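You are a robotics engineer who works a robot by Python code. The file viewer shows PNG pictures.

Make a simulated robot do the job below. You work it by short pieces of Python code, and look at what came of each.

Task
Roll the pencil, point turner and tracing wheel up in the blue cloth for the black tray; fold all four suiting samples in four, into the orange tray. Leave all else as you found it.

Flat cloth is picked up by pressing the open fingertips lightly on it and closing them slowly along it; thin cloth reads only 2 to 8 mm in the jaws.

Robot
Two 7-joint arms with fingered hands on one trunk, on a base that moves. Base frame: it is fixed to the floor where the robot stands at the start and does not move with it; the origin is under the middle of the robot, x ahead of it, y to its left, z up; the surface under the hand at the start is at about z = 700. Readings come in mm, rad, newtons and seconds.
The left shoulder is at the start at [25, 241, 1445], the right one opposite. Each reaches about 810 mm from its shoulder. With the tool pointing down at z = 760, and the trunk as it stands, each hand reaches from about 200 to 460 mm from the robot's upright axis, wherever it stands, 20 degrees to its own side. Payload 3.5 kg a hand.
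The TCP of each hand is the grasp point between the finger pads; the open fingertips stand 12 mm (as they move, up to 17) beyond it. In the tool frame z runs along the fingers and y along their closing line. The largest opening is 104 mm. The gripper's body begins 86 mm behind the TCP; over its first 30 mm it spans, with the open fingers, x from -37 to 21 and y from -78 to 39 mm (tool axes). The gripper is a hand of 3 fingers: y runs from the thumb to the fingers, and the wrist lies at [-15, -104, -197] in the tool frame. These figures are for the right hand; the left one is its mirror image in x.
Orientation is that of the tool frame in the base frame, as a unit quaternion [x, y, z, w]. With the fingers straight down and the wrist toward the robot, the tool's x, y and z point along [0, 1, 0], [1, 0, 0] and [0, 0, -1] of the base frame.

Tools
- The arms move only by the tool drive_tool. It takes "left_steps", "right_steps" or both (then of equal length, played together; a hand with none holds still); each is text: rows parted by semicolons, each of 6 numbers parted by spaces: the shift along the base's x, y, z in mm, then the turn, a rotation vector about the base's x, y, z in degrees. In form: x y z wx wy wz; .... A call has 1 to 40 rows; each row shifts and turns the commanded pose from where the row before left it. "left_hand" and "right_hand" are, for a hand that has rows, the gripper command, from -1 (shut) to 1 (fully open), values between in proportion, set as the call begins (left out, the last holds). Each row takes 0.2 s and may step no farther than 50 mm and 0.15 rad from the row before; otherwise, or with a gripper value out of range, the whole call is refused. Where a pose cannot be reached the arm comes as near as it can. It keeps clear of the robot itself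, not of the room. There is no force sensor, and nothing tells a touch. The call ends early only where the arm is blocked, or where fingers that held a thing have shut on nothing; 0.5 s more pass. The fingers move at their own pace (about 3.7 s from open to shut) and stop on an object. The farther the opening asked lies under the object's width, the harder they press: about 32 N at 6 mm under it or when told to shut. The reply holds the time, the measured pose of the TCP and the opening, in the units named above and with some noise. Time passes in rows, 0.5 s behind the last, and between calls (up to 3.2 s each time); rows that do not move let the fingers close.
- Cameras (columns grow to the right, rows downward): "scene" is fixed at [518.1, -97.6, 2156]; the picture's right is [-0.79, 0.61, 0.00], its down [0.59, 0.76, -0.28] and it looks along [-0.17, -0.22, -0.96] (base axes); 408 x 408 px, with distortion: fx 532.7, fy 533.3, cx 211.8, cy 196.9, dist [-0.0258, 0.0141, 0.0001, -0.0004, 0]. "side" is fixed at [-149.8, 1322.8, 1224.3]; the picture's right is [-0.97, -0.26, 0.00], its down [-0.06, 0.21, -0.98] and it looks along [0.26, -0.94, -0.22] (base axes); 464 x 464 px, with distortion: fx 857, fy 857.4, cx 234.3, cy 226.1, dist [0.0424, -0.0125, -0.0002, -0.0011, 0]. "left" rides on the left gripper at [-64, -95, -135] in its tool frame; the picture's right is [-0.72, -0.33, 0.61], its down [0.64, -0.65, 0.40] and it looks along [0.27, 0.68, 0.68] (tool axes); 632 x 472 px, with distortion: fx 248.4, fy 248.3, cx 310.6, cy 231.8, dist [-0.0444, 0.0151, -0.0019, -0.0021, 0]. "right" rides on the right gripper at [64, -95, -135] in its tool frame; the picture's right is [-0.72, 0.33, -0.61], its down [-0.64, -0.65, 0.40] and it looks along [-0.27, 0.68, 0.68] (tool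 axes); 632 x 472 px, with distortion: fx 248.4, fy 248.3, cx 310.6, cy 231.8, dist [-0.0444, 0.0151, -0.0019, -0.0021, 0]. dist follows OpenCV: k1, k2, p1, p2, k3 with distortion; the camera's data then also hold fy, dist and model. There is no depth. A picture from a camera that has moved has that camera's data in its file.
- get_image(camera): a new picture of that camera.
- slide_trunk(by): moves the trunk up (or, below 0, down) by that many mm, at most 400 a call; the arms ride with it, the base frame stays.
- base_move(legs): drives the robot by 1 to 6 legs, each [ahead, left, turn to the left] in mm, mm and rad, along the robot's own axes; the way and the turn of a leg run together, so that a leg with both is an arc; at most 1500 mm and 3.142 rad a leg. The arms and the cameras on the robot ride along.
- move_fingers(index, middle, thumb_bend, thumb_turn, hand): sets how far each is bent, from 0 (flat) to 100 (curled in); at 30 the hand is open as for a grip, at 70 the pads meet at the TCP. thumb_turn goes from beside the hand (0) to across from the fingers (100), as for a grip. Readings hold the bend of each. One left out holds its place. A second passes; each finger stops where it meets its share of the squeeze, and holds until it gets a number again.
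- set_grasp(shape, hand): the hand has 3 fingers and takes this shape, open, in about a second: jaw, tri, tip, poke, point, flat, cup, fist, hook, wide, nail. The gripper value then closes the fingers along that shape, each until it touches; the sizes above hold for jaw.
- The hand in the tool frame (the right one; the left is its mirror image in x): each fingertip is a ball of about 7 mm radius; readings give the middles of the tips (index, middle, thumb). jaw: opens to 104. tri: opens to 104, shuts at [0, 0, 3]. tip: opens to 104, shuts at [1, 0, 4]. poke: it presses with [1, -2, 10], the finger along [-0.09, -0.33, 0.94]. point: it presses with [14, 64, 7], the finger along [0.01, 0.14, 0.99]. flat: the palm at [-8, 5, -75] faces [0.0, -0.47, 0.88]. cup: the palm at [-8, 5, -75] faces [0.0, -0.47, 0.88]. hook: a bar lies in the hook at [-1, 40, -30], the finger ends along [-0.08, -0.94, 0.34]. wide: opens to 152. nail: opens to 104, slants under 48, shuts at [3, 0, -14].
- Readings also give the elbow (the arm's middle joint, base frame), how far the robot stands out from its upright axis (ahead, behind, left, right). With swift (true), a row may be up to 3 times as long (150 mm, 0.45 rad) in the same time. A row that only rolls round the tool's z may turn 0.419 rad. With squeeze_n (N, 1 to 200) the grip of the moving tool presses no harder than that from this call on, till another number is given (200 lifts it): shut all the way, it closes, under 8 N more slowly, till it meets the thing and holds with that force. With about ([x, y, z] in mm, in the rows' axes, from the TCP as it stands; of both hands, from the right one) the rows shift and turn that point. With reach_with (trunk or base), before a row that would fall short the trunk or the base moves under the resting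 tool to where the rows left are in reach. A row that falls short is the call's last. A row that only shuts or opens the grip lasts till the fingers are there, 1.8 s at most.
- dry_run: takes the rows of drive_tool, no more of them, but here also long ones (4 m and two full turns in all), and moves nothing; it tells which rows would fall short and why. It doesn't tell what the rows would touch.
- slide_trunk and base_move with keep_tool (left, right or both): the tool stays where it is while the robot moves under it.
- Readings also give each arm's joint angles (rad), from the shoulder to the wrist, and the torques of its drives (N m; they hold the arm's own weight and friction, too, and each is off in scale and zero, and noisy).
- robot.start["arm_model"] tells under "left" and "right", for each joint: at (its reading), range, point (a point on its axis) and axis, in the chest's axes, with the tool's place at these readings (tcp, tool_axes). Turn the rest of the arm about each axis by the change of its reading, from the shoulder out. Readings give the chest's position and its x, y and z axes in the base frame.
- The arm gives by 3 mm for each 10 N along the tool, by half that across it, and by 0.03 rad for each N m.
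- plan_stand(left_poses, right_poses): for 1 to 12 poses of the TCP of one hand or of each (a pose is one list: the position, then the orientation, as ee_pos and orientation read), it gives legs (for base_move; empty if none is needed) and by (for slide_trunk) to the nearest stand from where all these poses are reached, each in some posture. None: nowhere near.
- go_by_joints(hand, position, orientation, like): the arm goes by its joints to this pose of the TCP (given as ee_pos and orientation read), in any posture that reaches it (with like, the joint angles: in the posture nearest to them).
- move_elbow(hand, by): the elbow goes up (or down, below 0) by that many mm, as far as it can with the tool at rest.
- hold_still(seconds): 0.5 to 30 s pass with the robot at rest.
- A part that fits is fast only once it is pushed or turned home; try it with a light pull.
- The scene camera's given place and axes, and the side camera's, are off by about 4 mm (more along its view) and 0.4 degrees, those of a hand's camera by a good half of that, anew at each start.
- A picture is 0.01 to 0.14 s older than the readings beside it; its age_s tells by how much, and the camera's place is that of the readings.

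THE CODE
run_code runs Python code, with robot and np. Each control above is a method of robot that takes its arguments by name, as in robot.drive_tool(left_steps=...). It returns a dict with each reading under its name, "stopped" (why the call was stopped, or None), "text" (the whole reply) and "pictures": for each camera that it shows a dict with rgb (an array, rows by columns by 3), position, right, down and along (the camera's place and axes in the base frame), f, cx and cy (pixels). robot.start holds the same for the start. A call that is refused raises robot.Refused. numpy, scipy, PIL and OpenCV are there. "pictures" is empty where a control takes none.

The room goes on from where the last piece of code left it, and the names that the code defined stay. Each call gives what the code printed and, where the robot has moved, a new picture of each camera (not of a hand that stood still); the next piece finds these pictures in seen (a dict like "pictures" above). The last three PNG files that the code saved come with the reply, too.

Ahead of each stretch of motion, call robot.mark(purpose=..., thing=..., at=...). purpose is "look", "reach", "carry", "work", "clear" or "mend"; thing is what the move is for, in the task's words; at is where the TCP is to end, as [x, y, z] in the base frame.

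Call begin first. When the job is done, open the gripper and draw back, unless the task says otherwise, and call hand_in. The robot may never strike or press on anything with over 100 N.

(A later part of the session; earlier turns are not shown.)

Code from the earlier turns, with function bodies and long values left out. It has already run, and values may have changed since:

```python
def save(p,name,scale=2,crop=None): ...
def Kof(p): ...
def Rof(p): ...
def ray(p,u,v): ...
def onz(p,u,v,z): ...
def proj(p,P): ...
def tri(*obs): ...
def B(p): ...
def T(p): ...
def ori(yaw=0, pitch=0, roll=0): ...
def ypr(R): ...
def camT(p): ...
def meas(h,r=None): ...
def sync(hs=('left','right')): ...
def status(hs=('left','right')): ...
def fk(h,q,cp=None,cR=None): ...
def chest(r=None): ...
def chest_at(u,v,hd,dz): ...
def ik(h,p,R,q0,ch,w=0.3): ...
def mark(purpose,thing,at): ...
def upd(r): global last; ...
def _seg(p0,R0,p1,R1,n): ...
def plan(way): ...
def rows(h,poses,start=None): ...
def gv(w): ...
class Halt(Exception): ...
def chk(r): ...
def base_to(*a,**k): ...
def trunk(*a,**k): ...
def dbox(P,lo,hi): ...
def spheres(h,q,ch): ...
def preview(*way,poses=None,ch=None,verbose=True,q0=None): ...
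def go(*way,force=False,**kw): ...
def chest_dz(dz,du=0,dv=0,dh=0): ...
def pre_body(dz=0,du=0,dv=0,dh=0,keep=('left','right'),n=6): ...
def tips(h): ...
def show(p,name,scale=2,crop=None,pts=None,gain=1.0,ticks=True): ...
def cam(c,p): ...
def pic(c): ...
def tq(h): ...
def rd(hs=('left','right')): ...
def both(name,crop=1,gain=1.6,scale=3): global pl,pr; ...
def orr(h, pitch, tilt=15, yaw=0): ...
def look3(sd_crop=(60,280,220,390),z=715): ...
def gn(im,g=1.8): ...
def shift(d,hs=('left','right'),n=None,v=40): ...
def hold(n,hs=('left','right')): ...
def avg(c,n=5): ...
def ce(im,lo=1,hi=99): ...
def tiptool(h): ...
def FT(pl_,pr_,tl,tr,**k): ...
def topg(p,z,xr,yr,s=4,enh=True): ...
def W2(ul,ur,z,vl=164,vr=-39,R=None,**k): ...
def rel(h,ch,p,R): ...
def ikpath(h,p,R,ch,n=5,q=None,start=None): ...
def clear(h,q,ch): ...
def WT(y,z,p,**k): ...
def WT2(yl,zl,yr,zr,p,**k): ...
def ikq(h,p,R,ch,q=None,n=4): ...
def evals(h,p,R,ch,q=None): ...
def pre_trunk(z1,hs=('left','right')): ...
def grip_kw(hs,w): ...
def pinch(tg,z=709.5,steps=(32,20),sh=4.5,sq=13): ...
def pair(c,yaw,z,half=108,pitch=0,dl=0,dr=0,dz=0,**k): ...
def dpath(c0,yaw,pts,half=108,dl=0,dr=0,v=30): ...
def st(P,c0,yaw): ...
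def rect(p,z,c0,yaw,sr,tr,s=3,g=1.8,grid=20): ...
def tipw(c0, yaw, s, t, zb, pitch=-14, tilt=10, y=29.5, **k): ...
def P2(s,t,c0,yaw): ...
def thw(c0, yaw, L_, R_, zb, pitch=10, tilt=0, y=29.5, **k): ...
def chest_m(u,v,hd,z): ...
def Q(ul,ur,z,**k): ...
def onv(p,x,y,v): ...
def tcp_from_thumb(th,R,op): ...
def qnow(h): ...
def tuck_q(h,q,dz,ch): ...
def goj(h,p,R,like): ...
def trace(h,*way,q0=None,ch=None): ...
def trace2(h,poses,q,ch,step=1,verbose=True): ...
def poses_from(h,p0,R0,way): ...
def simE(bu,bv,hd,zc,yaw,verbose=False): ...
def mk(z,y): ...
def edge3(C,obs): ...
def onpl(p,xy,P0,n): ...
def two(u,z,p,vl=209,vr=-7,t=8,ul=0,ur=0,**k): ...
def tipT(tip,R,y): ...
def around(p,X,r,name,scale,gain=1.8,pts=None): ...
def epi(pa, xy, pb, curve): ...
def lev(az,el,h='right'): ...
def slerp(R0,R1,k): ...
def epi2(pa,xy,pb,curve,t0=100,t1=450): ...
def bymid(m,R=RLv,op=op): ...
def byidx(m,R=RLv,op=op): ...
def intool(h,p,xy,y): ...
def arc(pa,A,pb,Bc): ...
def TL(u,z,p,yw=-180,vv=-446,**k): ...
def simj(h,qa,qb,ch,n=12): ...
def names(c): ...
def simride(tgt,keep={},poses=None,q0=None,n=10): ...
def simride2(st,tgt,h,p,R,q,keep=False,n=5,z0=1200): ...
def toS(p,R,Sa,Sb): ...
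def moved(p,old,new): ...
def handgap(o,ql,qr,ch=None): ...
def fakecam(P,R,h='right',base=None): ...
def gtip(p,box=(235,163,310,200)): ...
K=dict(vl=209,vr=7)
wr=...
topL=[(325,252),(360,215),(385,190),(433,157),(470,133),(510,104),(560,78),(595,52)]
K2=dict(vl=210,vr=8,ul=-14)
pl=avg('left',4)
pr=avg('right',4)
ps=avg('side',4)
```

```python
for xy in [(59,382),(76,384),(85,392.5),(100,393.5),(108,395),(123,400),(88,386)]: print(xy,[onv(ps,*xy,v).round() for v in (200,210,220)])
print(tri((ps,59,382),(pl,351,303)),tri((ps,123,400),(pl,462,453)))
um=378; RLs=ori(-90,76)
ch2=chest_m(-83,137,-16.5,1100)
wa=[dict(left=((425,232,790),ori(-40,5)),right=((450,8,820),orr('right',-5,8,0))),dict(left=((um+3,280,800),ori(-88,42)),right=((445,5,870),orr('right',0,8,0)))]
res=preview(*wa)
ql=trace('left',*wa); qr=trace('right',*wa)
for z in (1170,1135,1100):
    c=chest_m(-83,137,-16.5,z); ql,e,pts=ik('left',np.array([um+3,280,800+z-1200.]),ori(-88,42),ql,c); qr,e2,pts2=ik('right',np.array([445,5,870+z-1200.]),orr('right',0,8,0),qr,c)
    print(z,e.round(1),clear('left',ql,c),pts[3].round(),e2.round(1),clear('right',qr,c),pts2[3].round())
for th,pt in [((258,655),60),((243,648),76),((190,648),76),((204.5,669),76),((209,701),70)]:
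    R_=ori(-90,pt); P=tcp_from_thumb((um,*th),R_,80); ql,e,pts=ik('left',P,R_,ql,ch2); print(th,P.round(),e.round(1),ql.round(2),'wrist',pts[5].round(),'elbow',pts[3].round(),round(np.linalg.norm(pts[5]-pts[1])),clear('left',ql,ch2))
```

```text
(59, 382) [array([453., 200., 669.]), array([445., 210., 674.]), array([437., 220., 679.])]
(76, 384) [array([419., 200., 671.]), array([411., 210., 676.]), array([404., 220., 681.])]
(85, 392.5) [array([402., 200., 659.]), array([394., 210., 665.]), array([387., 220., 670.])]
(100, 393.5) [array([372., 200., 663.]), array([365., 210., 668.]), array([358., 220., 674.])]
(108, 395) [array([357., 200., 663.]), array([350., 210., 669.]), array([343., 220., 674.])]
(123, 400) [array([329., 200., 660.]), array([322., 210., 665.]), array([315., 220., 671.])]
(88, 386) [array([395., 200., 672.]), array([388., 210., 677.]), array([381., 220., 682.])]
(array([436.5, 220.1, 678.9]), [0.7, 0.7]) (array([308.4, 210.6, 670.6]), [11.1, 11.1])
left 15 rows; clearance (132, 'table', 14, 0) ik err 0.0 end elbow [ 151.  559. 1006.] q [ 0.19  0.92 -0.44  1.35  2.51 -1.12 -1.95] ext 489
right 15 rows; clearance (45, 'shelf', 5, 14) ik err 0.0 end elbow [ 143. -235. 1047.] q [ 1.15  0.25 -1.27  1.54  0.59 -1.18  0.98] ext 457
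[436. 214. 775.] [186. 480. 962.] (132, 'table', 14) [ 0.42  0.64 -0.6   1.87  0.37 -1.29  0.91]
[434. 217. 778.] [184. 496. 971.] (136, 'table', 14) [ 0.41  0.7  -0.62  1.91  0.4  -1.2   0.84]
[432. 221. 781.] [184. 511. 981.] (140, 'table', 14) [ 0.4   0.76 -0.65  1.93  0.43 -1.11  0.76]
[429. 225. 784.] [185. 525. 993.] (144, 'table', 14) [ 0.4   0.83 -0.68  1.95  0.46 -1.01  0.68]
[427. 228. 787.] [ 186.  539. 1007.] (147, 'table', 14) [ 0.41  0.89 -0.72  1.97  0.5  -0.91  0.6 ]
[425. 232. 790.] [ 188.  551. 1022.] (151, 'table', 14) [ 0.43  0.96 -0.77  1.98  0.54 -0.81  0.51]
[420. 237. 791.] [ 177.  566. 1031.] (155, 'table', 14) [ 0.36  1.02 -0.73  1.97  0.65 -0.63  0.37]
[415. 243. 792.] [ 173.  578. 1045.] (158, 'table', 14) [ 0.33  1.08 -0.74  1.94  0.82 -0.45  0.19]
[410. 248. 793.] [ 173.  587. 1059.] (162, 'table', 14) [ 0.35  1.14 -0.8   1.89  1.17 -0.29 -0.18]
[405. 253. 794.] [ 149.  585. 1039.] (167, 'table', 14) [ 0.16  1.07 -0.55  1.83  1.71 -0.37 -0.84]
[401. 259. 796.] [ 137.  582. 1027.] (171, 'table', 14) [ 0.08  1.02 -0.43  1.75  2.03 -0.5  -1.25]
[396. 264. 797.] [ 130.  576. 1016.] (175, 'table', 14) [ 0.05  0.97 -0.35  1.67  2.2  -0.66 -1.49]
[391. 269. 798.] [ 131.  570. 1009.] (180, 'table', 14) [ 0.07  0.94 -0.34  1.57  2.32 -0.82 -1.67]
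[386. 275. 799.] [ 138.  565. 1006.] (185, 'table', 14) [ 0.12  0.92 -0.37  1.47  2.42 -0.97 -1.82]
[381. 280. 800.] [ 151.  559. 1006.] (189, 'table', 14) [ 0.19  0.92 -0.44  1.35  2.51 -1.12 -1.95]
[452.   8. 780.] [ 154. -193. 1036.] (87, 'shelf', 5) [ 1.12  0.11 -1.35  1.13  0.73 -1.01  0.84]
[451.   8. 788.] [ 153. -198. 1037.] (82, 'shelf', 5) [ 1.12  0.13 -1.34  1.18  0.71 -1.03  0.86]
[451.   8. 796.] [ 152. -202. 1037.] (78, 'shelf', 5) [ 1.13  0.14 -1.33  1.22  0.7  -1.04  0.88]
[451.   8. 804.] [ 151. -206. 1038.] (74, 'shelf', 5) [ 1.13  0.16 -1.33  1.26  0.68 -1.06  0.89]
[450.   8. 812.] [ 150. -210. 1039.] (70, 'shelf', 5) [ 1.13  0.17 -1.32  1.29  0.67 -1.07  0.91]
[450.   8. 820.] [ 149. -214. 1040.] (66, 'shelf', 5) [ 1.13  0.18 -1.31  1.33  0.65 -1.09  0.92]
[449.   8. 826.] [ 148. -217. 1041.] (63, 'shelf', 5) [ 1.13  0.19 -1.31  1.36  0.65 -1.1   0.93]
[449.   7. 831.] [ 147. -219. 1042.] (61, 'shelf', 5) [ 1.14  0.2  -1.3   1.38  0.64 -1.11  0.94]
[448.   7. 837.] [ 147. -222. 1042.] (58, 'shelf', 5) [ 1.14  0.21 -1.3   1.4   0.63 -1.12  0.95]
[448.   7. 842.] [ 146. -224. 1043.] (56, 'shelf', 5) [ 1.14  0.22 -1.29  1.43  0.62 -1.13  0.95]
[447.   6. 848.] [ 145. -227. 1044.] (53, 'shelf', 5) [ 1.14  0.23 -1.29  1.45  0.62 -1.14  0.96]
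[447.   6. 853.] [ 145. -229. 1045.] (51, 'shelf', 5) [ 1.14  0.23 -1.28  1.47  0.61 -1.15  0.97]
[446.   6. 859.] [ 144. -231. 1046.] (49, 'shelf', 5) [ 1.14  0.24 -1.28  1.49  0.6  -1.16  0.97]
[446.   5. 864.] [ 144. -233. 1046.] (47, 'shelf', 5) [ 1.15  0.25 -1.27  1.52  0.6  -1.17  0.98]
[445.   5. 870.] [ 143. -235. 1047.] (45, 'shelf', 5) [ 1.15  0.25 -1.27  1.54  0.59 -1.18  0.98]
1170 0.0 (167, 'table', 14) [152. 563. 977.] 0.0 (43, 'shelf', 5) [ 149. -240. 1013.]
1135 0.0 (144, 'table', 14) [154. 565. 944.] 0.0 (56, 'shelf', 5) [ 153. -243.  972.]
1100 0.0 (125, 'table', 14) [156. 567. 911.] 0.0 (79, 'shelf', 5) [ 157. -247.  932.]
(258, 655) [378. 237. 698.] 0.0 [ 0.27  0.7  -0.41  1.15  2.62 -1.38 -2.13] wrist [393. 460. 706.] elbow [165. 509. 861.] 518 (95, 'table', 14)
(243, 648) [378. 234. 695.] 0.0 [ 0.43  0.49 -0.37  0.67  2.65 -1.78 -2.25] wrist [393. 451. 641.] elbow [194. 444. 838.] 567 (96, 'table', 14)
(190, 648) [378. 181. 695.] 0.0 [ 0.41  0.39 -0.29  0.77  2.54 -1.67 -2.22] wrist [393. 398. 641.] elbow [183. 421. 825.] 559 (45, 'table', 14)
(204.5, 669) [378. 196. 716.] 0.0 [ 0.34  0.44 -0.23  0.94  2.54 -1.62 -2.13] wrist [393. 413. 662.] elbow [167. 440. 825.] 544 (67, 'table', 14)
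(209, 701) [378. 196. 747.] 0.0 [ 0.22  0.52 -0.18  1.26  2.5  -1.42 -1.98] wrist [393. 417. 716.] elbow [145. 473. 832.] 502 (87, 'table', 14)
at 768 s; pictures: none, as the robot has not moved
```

```python
mark('reach','green suiting sample (folded strip)',(um,205,712))
go(dict(left=((425,232,790),ori(-40,5))),dict(left=((um+3,280,800),ori(-88,42))),L=80); status(['left'])
r=upd(robot.slide_trunk(by=-100,keep_tool='right')); sync(); print(r['text'][:300]); status()
ws=[dict(left=(tcp_from_thumb((um,258,655),ori(-90,60),80),ori(-90,60)),v=20),dict(left=(tcp_from_thumb((um,240,648),RLs,80),RLs),v=15)]
preview(*ws)
go(*ws); status(['left']); print(tips('left').round(1))
pl=avg('left',4); ps=avg('side',4)
show(pl,'l.png',2,gain=2); around(ps,(380,210,690),70,'s.png',7)
```

```text
left pos [382.2 280.1 800.3] ypr [-88.1  42.3   0.5] err [1.2 0.1 0.3] w 79.9 elbow [128. 531. 970.] q [ 0.11  0.73 -0.12  1.35  2.21 -1.26 -1.8 ]
t 771.5 base [-83. 137.] -16.5 chest [ -40.  123. 1200.] stopped None
t: 773.6
left_ee_pos: [426.1, 206.5, 700.4]
left_orientation: [0.931, -0.068, -0.024, 0.358]
left_width: 79.9
left_shape: jaw
left_bend: [39.0, 39.0, 39.0, 99.0]
left_fingertips: [[-6.0, 46.4, 3.6], [11.5, 46.6, 3.9], [0.3, -48.8, 3.1]]
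left_joint angles: [0.086, 0.499, 0.241, 1.473, 1.909, -1.482, 
left pos [381.8 280.  700.4] ypr [-88.1  42.    0.3] err [0. 0. 0.] w 79.9 elbow [114. 485. 833.] q [ 0.09  0.5   0.24  1.47  1.91 -1.48 -1.67]
right pos [452.3   7.6 772.8] ypr [  0.1 -10.    7.8] err [0. 0. 0.] w 31.3 elbow [ 190. -237.  962.] q [ 1.32  0.22 -1.29  1.5   0.78 -1.3   0.98]
t 773.6 base [-83. 137.] -16.5 chest [  -7.  113. 1100.] stopped None
left 6 rows; clearance (94, 'table', 14, 3) ik err 0.0 end elbow [182. 426. 824.] q [ 0.39  0.39 -0.02  0.73  2.36 -1.83 -2.14] ext 562
left pos [377.5 231.1 694.7] ypr [-90.6  76.1   0.4] err [-0.5 -0.3 -0.1] w 79.9 elbow [180. 408. 818.] q [ 0.4   0.3   0.2   0.73  2.16 -1.91 -2.09]
t 775.3 base [-83. 137.] -16.5 chest [  -7.  113. 1100.] stopped None
[[371.4 216.5 738.9]
 [388.9 216.1 739. ]
 [377.9 239.8 646.6]]
at 775 s; pictures: scene, left, side, l.png, s.png
```

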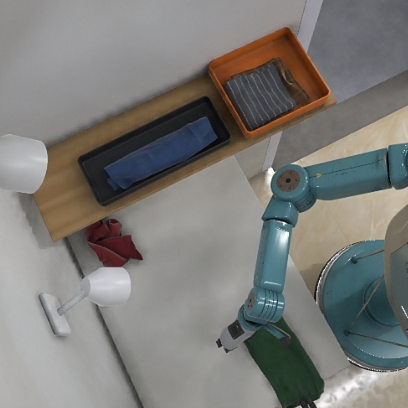

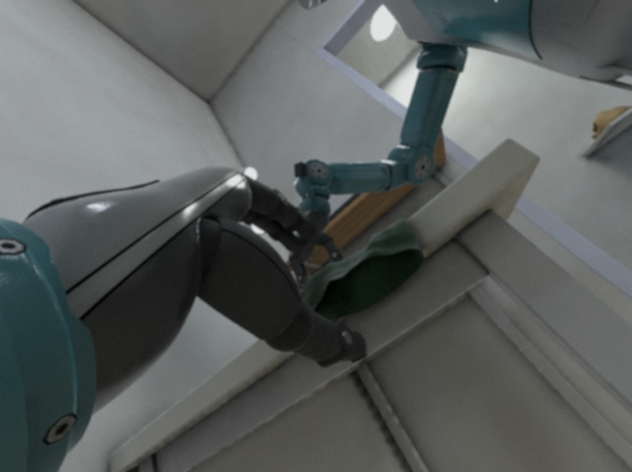

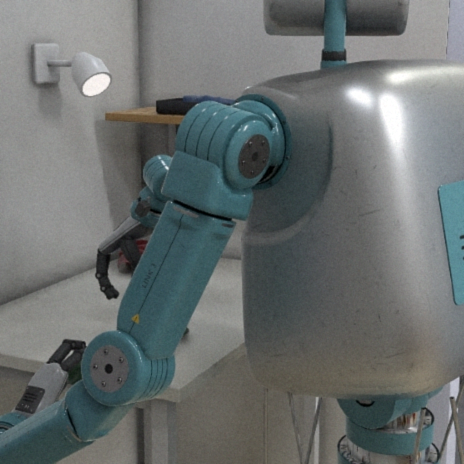

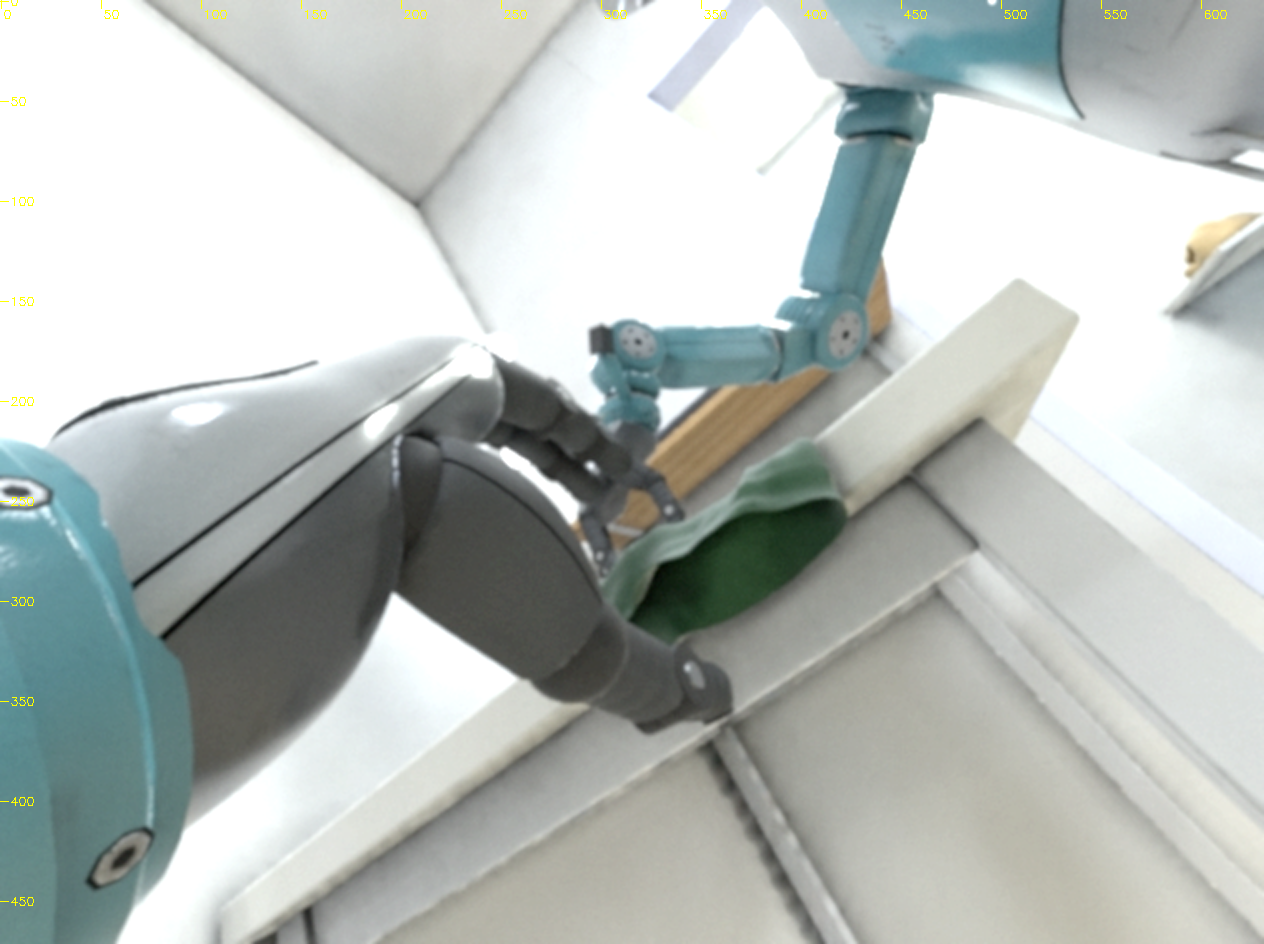

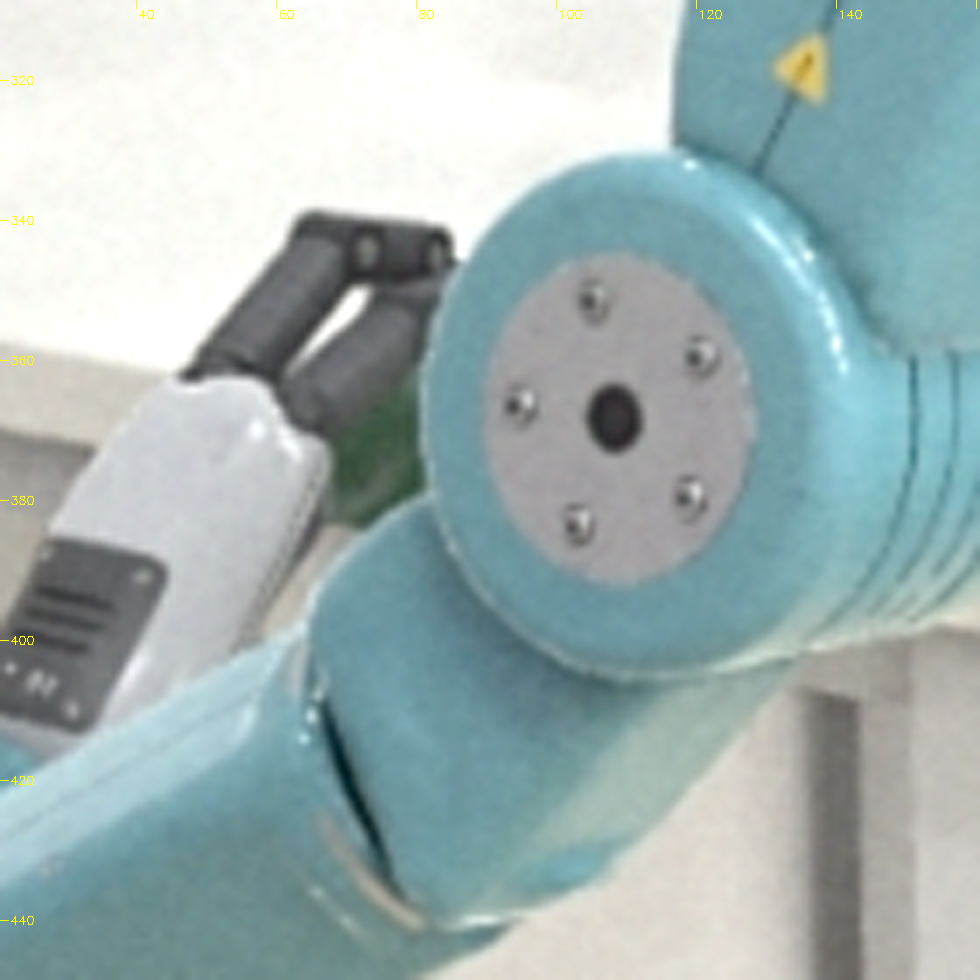

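```python
low=[(335,320),(345,316),(370,305),(400,288),(418,268),(422,255)]
for xy in [(85,392.5),(92,393.5),(100,393.5),(108,395),(115,398),(123,400)]: print(xy,epi2(ps,xy,pl,low,1100,1400))
print('slab bottom edge',[onz(pl,*xy,677).round() for xy in [(538,158),(480,208),(240,380)]])
print('apron top',[onz(pl,*xy,677).round() for xy in [(456,238),(425,260),(260,378),(153,455)]])
print('leg',onz(pl,490,210,677).round())
show(pl,'l.png',6,(280,200,460,380),gain=2.5)
```

```text
(85, 392.5) (array([375.9, 235.1, 677.9]), 22.7, array([338.3, 318.7]))
(92, 393.5) (array([366.6, 229.5, 675.8]), 21.2, array([354. , 312.1]))
(100, 393.5) (array([356.3, 222.6, 675. ]), 21.4, array([372.3, 303.7]))
(108, 395) (array([345.5, 216.5, 672. ]), 17.2, array([388.5, 294.5]))
(115, 398) (array([335.4, 212.2, 667.1]), 8.7, array([404.6, 282.9]))
(123, 400) (array([323. , 208.4, 664.6]), 0.2, array([416.6, 269.5]))
slab bottom edge [array([221., 197., 677.]), array([262., 183., 677.]), array([511., 199., 677.])]
apron top [array([283., 144., 677.]), array([315., 148., 677.]), array([534., 149., 677.]), array([787., 134., 677.])]
leg [251. 154. 677.]
at 775 s; pictures: l.png
```

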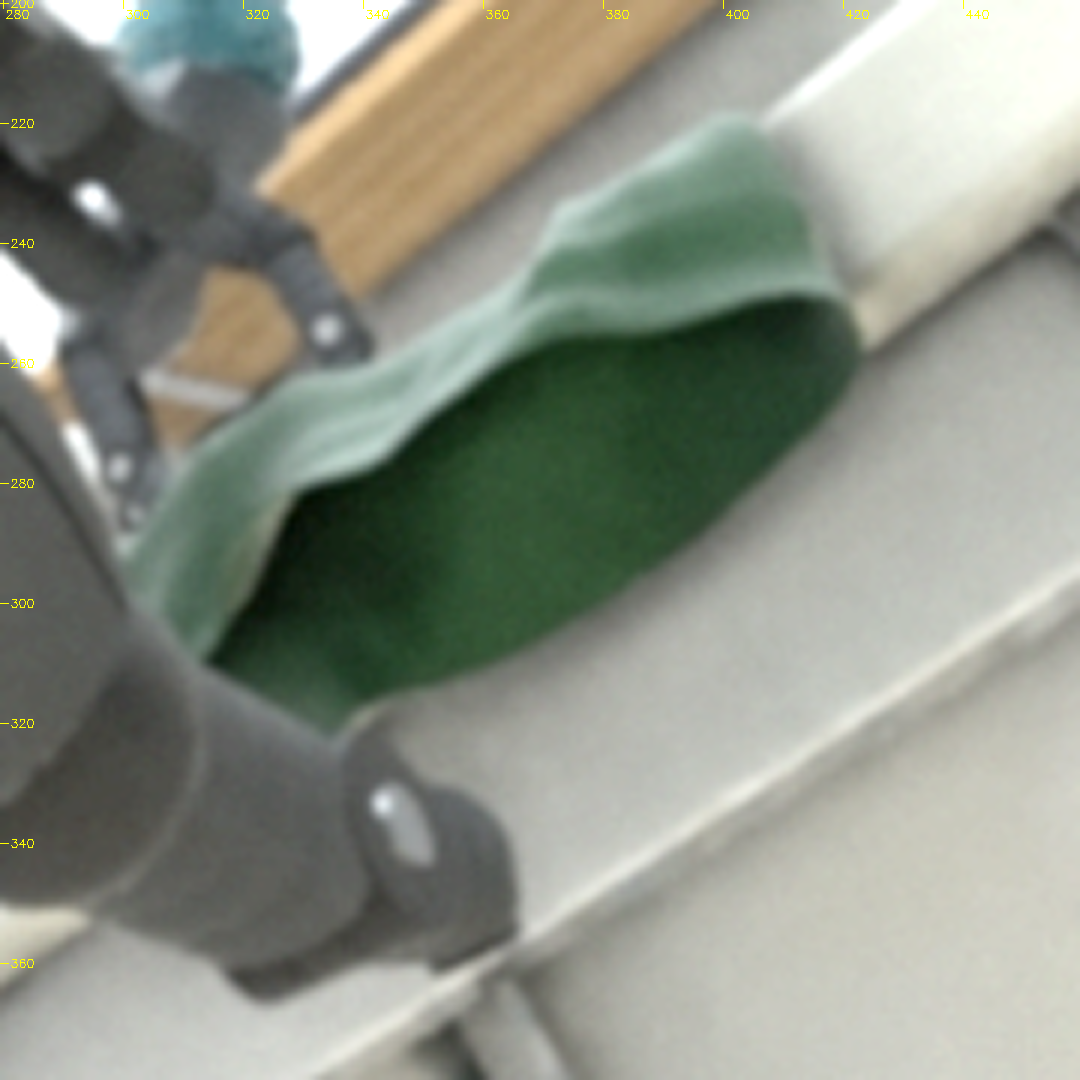

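```python
for xy in [(335,321),(345,315),(365,309),(385,296),(405,279),(420,265)]: print(xy,[onv(pl,*xy,v).round().tolist() for v in (195,203,211,220)])
for xy in [(315,308),(329,281),(345,276),(370,256),(410,249)]: print('upper',xy,[onv(pl,*xy,v).round().tolist() for v in (210,220,230)])
print(pl['position'])
```

```text
(335, 321) [[399.0, 195.0, 672.0], [395.0, 203.0, 670.0], [392.0, 211.0, 668.0], [388.0, 220.0, 667.0]]
(345, 315) [[389.0, 195.0, 671.0], [386.0, 203.0, 669.0], [382.0, 211.0, 668.0], [379.0, 220.0, 666.0]]
(365, 309) [[372.0, 195.0, 666.0], [370.0, 203.0, 664.0], [367.0, 211.0, 663.0], [365.0, 220.0, 662.0]]
(385, 296) [[354.0, 195.0, 665.0], [352.0, 203.0, 664.0], [350.0, 211.0, 662.0], [348.0, 220.0, 661.0]]
(405, 279) [[334.0, 195.0, 666.0], [334.0, 203.0, 665.0], [333.0, 211.0, 664.0], [332.0, 220.0, 662.0]]
(420, 265) [[320.0, 195.0, 668.0], [320.0, 203.0, 667.0], [319.0, 211.0, 665.0], [319.0, 220.0, 664.0]]
upper (315, 308) [[402.0, 210.0, 686.0], [396.0, 220.0, 683.0], [391.0, 230.0, 680.0]]
upper (329, 281) [[380.0, 210.0, 696.0], [376.0, 220.0, 692.0], [372.0, 230.0, 689.0]]
upper (345, 276) [[367.0, 210.0, 691.0], [364.0, 220.0, 688.0], [361.0, 230.0, 685.0]]
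upper (370, 256) [[342.0, 210.0, 691.0], [341.0, 220.0, 688.0], [339.0, 230.0, 685.0]]
upper (410, 249) [[318.0, 210.0, 678.0], [317.0, 220.0, 675.0], [317.0, 230.0, 673.0]]
[313.5364878  385.63475054 635.4       ]
at 775 s; pictures: none, as the robot has not moved
```

```python
def TH_(v,z,pt,**k): 
    R_=ori(-90,pt); return dict(left=(tcp_from_thumb((um,v,z),R_,80),R_),**k)
ws=[TH_(186,648,76,v=18),TH_(190,661,76,n=2),TH_(199,666,76,n=1),TH_(207.5,672,75,n=2),TH_(210,687,72,n=2),TH_(210,702,66,n=2)]
preview(*ws)
go(*ws); status(['left']); print(tips('left').round(1))
pl=avg('left',4); pr=avg('right',4); pc=avg('scene',4)
show(pl,'l.png',4,(240,160,520,440),gain=2.5); show(pr,'r.png',3,(0,60,300,360),gain=2)
```

```text
Traceback (most recent call last):
  File "code354", line 3, in <module>
    ws=[TH_(186,648,76,v=18),TH_(190,661,76,n=2),TH_(199,666,76,n=1),TH_(207.5,672,75,n=2),TH_(210,687,72,n=2),TH_(210,702,66,n=2)]
        ~~~^^^^^^^^^^^^^^^^^
TypeError: TH_() got multiple values for argument 'v'
at 775 s; pictures: none, as the robot has not moved
```

```python
def THB(vv,z,pt,**k): 
    R_=ori(-90,pt); return dict(left=(tcp_from_thumb((um,vv,z),R_,80),R_),**k)
ws=[THB(186,648,76,v=18),THB(190,661,76,n=2),THB(199,666,76,n=1),THB(207.5,672,75,n=2),THB(210,687,72,n=2),THB(210,702,66,n=2)]
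preview(*ws)
go(*ws); status(['left']); print(tips('left').round(1))
pl=avg('left',4); pr=avg('right',4); pc=avg('scene',4)
show(pl,'l.png',4,(240,160,520,440),gain=2.5); show(pr,'r.png',3,(0,60,300,360),gain=2)
```

```text
left 12 rows; clearance (41, 'table', 14, 2) ik err 0.0 end elbow [123. 409. 804.] q [ 0.2   0.25  0.25  1.37  2.05 -1.61 -1.73] ext 486
left pos [378.5 193.5 745.6] ypr [-90.2  66.   -0.1] err [ 0.5  0.1 -1. ] w 79.9 elbow [125. 420. 807.] q [ 0.2   0.29  0.2   1.36  2.09 -1.57 -1.75]
t 778.2 base [-83. 137.] -16.5 chest [  -7.  113. 1100.] stopped None
[[372.4 171.4 786.5]
 [389.9 170.9 786.6]
 [378.8 210.5 699.8]]
at 778 s; pictures: scene, left, side, l.png, r.png
```

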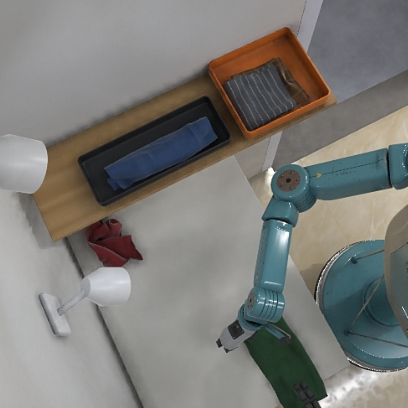

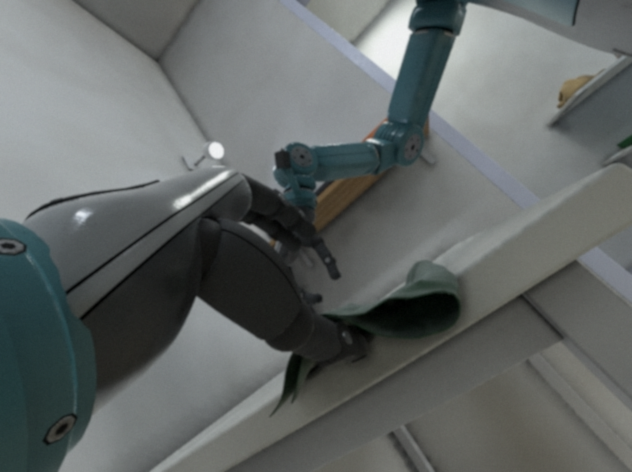

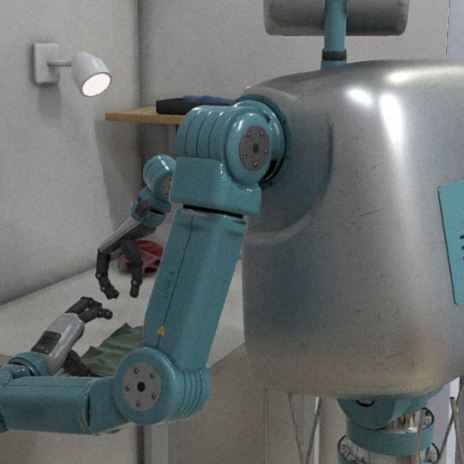

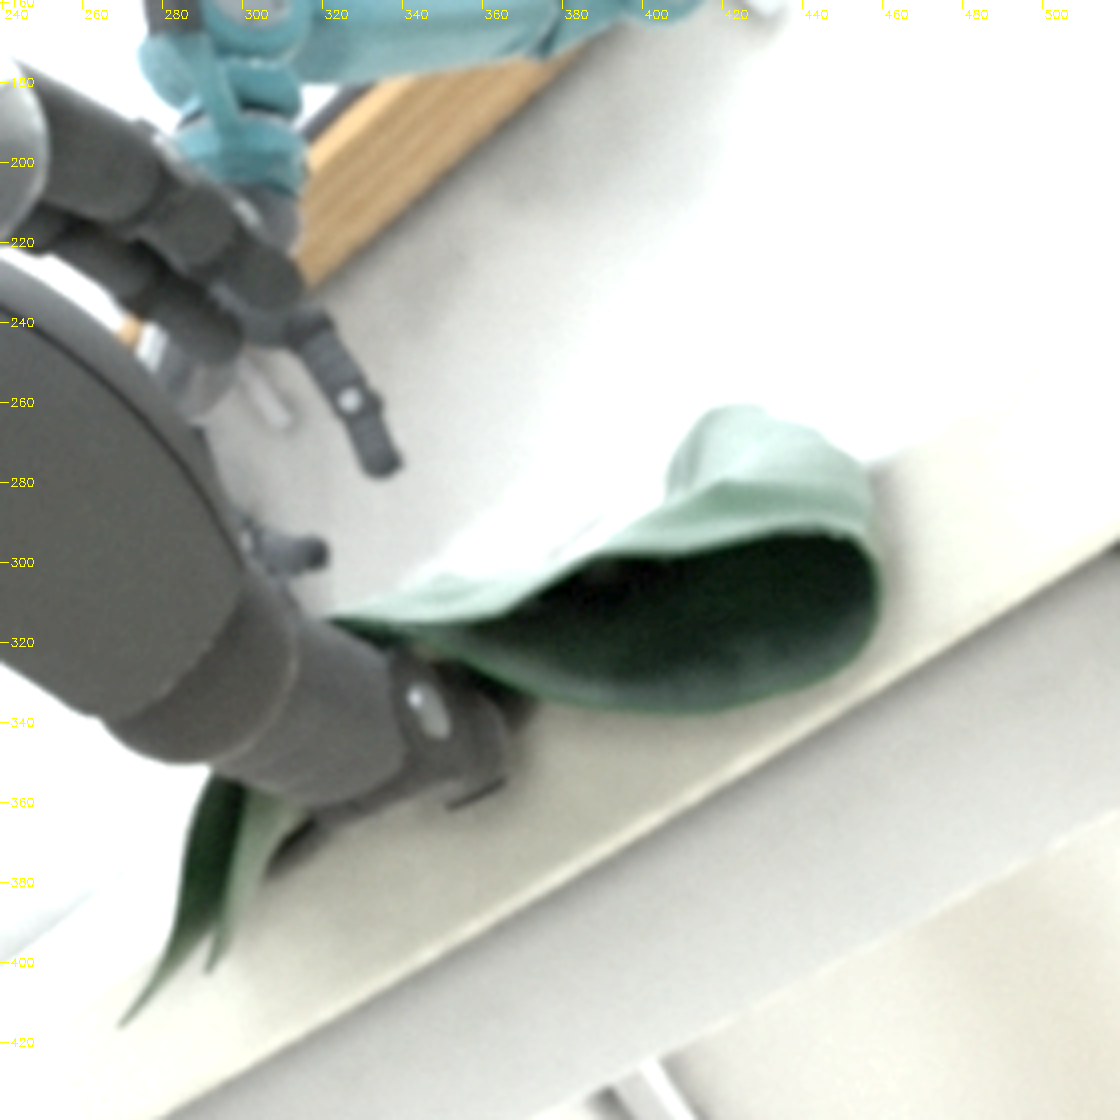

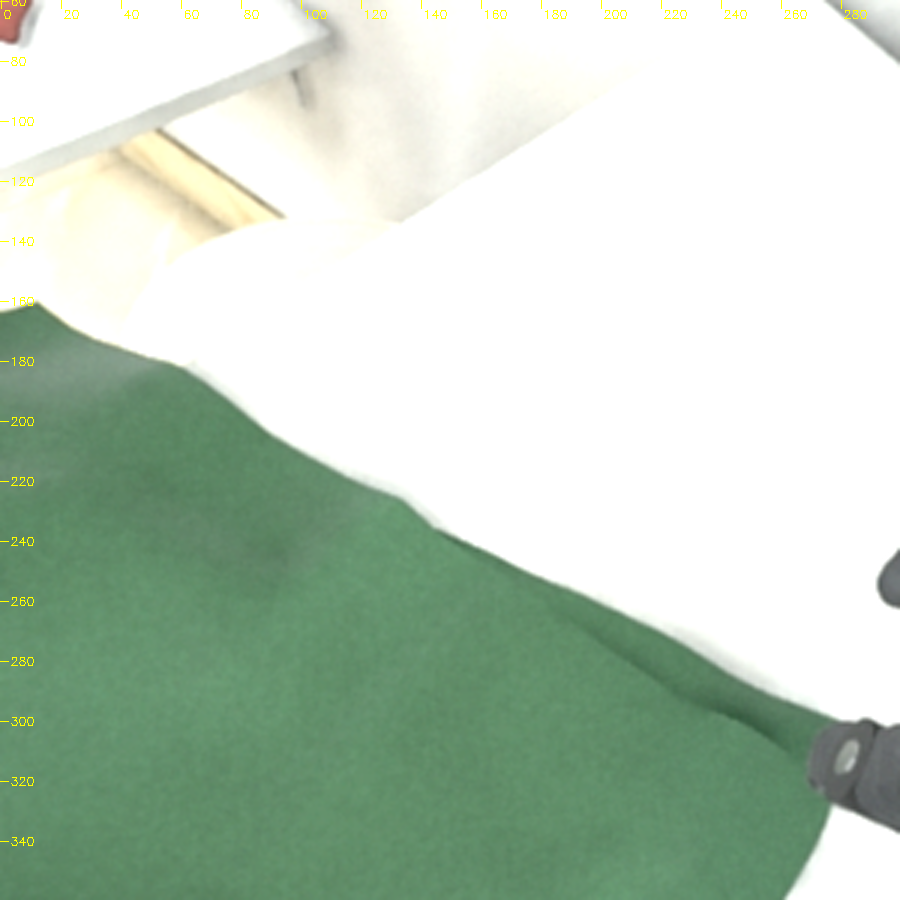

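```python
go(dict(left=((um,207,713),ori(-90,56)),n=15),L=0,squeeze_n=13); status(['left'])
mark('carry','green suiting sample',(um,150,960))
wl=[dict(left=((um,200,750),ori(-90,42)),v=20),dict(left=((um,175,830),ori(-90,22)),v=28),dict(left=((um,150,900),ori(-90,12)),v=28),dict(left=((um,150,960),ori(-90,10)),v=28)]
preview(*wl)
pl=avg('left',4); show(pl,'l.png',4,(240,160,520,440),gain=2.5)
```

```text
left pos [378.6 207.3 712.8] ypr [-90.3  56.    0.1] err [ 0.6  0.3 -0.2] w 0.0 elbow [126. 435. 812.] q [ 0.18  0.34  0.18  1.37  1.98 -1.53 -1.75]
t 781.7 base [-83. 137.] -16.5 chest [  -7.  113. 1100.] stopped None
left 11 rows; clearance (88, 'table', 14, 0) ik err 0.0 end elbow [304. 435. 916.] q [ 0.92  0.57 -0.21  2.18  1.47 -1.73 -0.22] ext 319
at 782 s; pictures: scene, left, side, l.png
```

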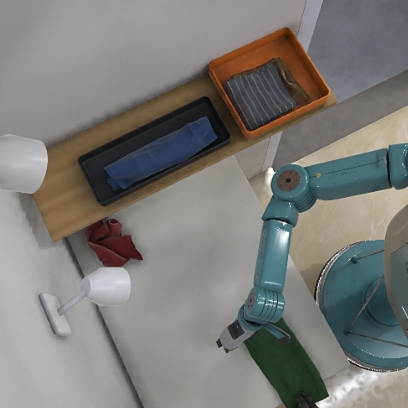

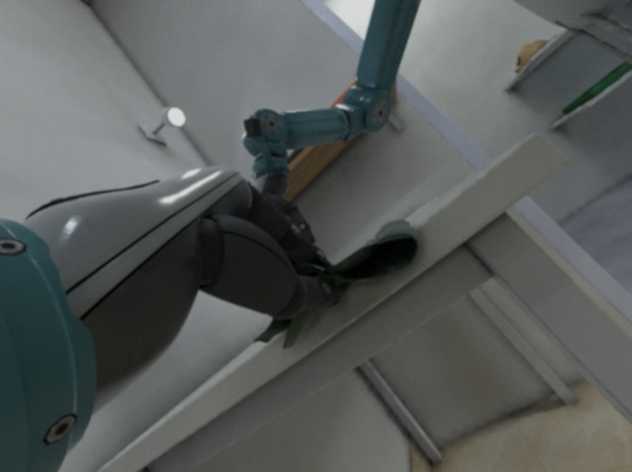

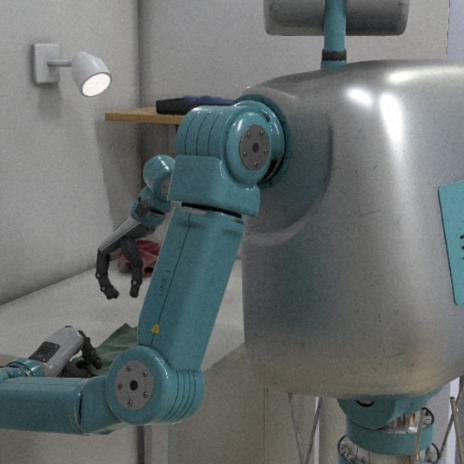

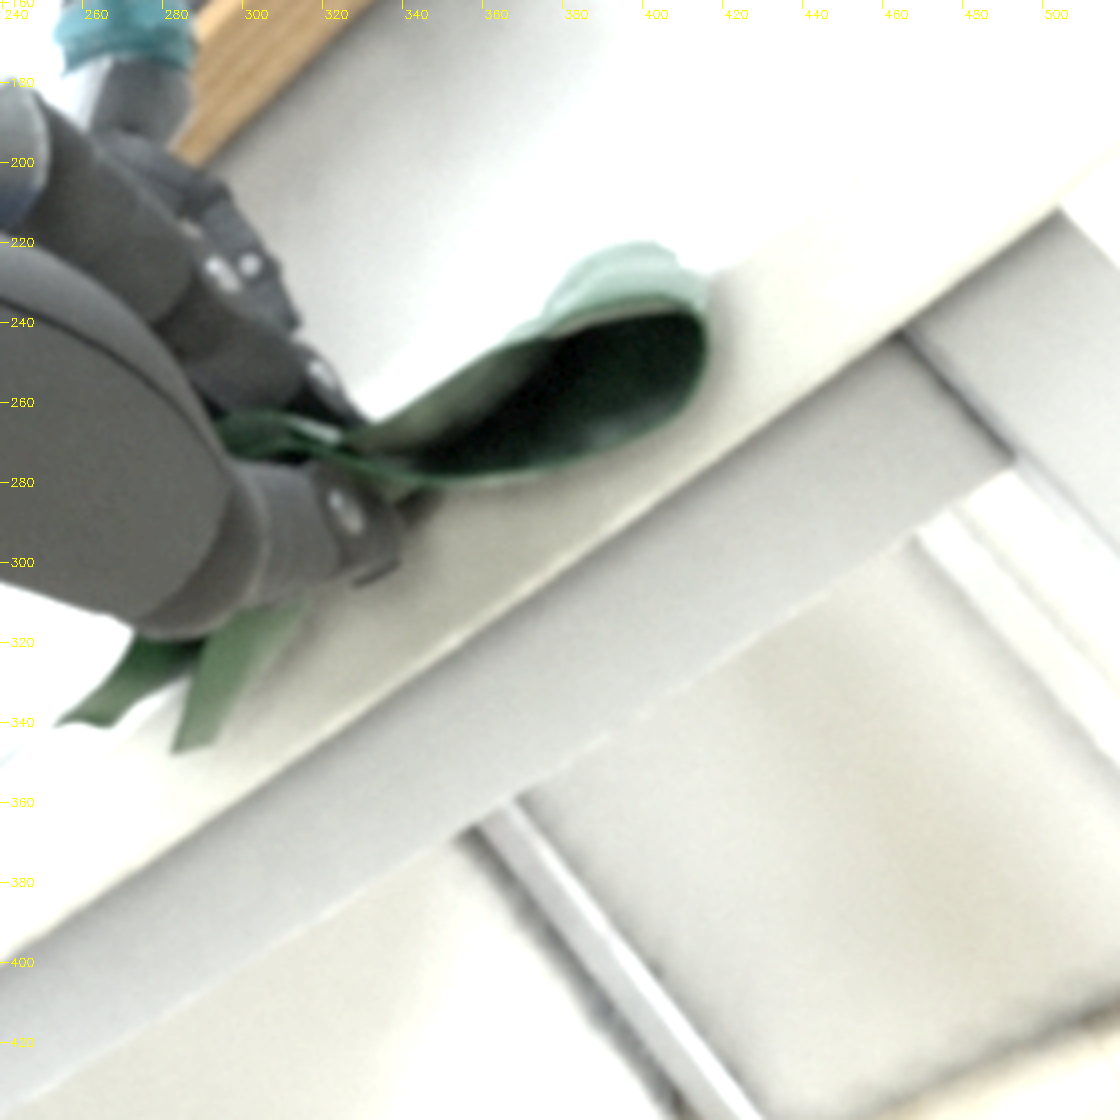

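```python
go(*wl); status()
pre_trunk(1500)
Scur=(-83,137,-16.5); ST=(-20,-20,-80)
pL,RL_=toS((135,-437,1362),ori(-176,14),ST,Scur); print(pL,ypr(RL_))
pl=avg('left',4); pr=avg('right',4); ps=avg('side',4)
show(pl,'l.png',4,(240,160,520,440),gain=2.5); show(pr,'r.png',2,gain=2); around(ps,(378,150,840),120,'s.png',4)
```

```text
left pos [378.6 150.3 960.5] ypr [-90.4  10.1  -0.1] err [0.6 0.3 0.5] w 0.0 elbow [306. 451. 927.] q [ 0.95  0.64 -0.26  2.18  1.51 -1.66 -0.22]
right pos [452.    7.9 771.5] ypr [  0.1 -10.    7.8] err [-0.3  0.4 -1.3] w 31.3 elbow [ 190. -236.  962.] q [ 1.31  0.21 -1.3   1.5   0.78 -1.3   0.98]
t 784.6 base [-83. 137.] -16.5 chest [  -7.  113. 1100.] stopped None
left (1167, (309, 'wall', 11), [290.0, 447.0, 998.0]) (1500, (309, 'wall', 11), [257.0, 440.0, 1345.0])
right (1167, (58, 'shelf', 5), [176.0, -222.0, 1038.0]) (1500, (150, 'lamp', 14), [145.0, -180.0, 1393.0])
[ 359.34828982   89.65033798 1362.        ] [-1.12500000e+02  1.40000000e+01 -6.36110936e-15]
at 785 s; pictures: scene, left, side, l.png, r.png, s.png
```

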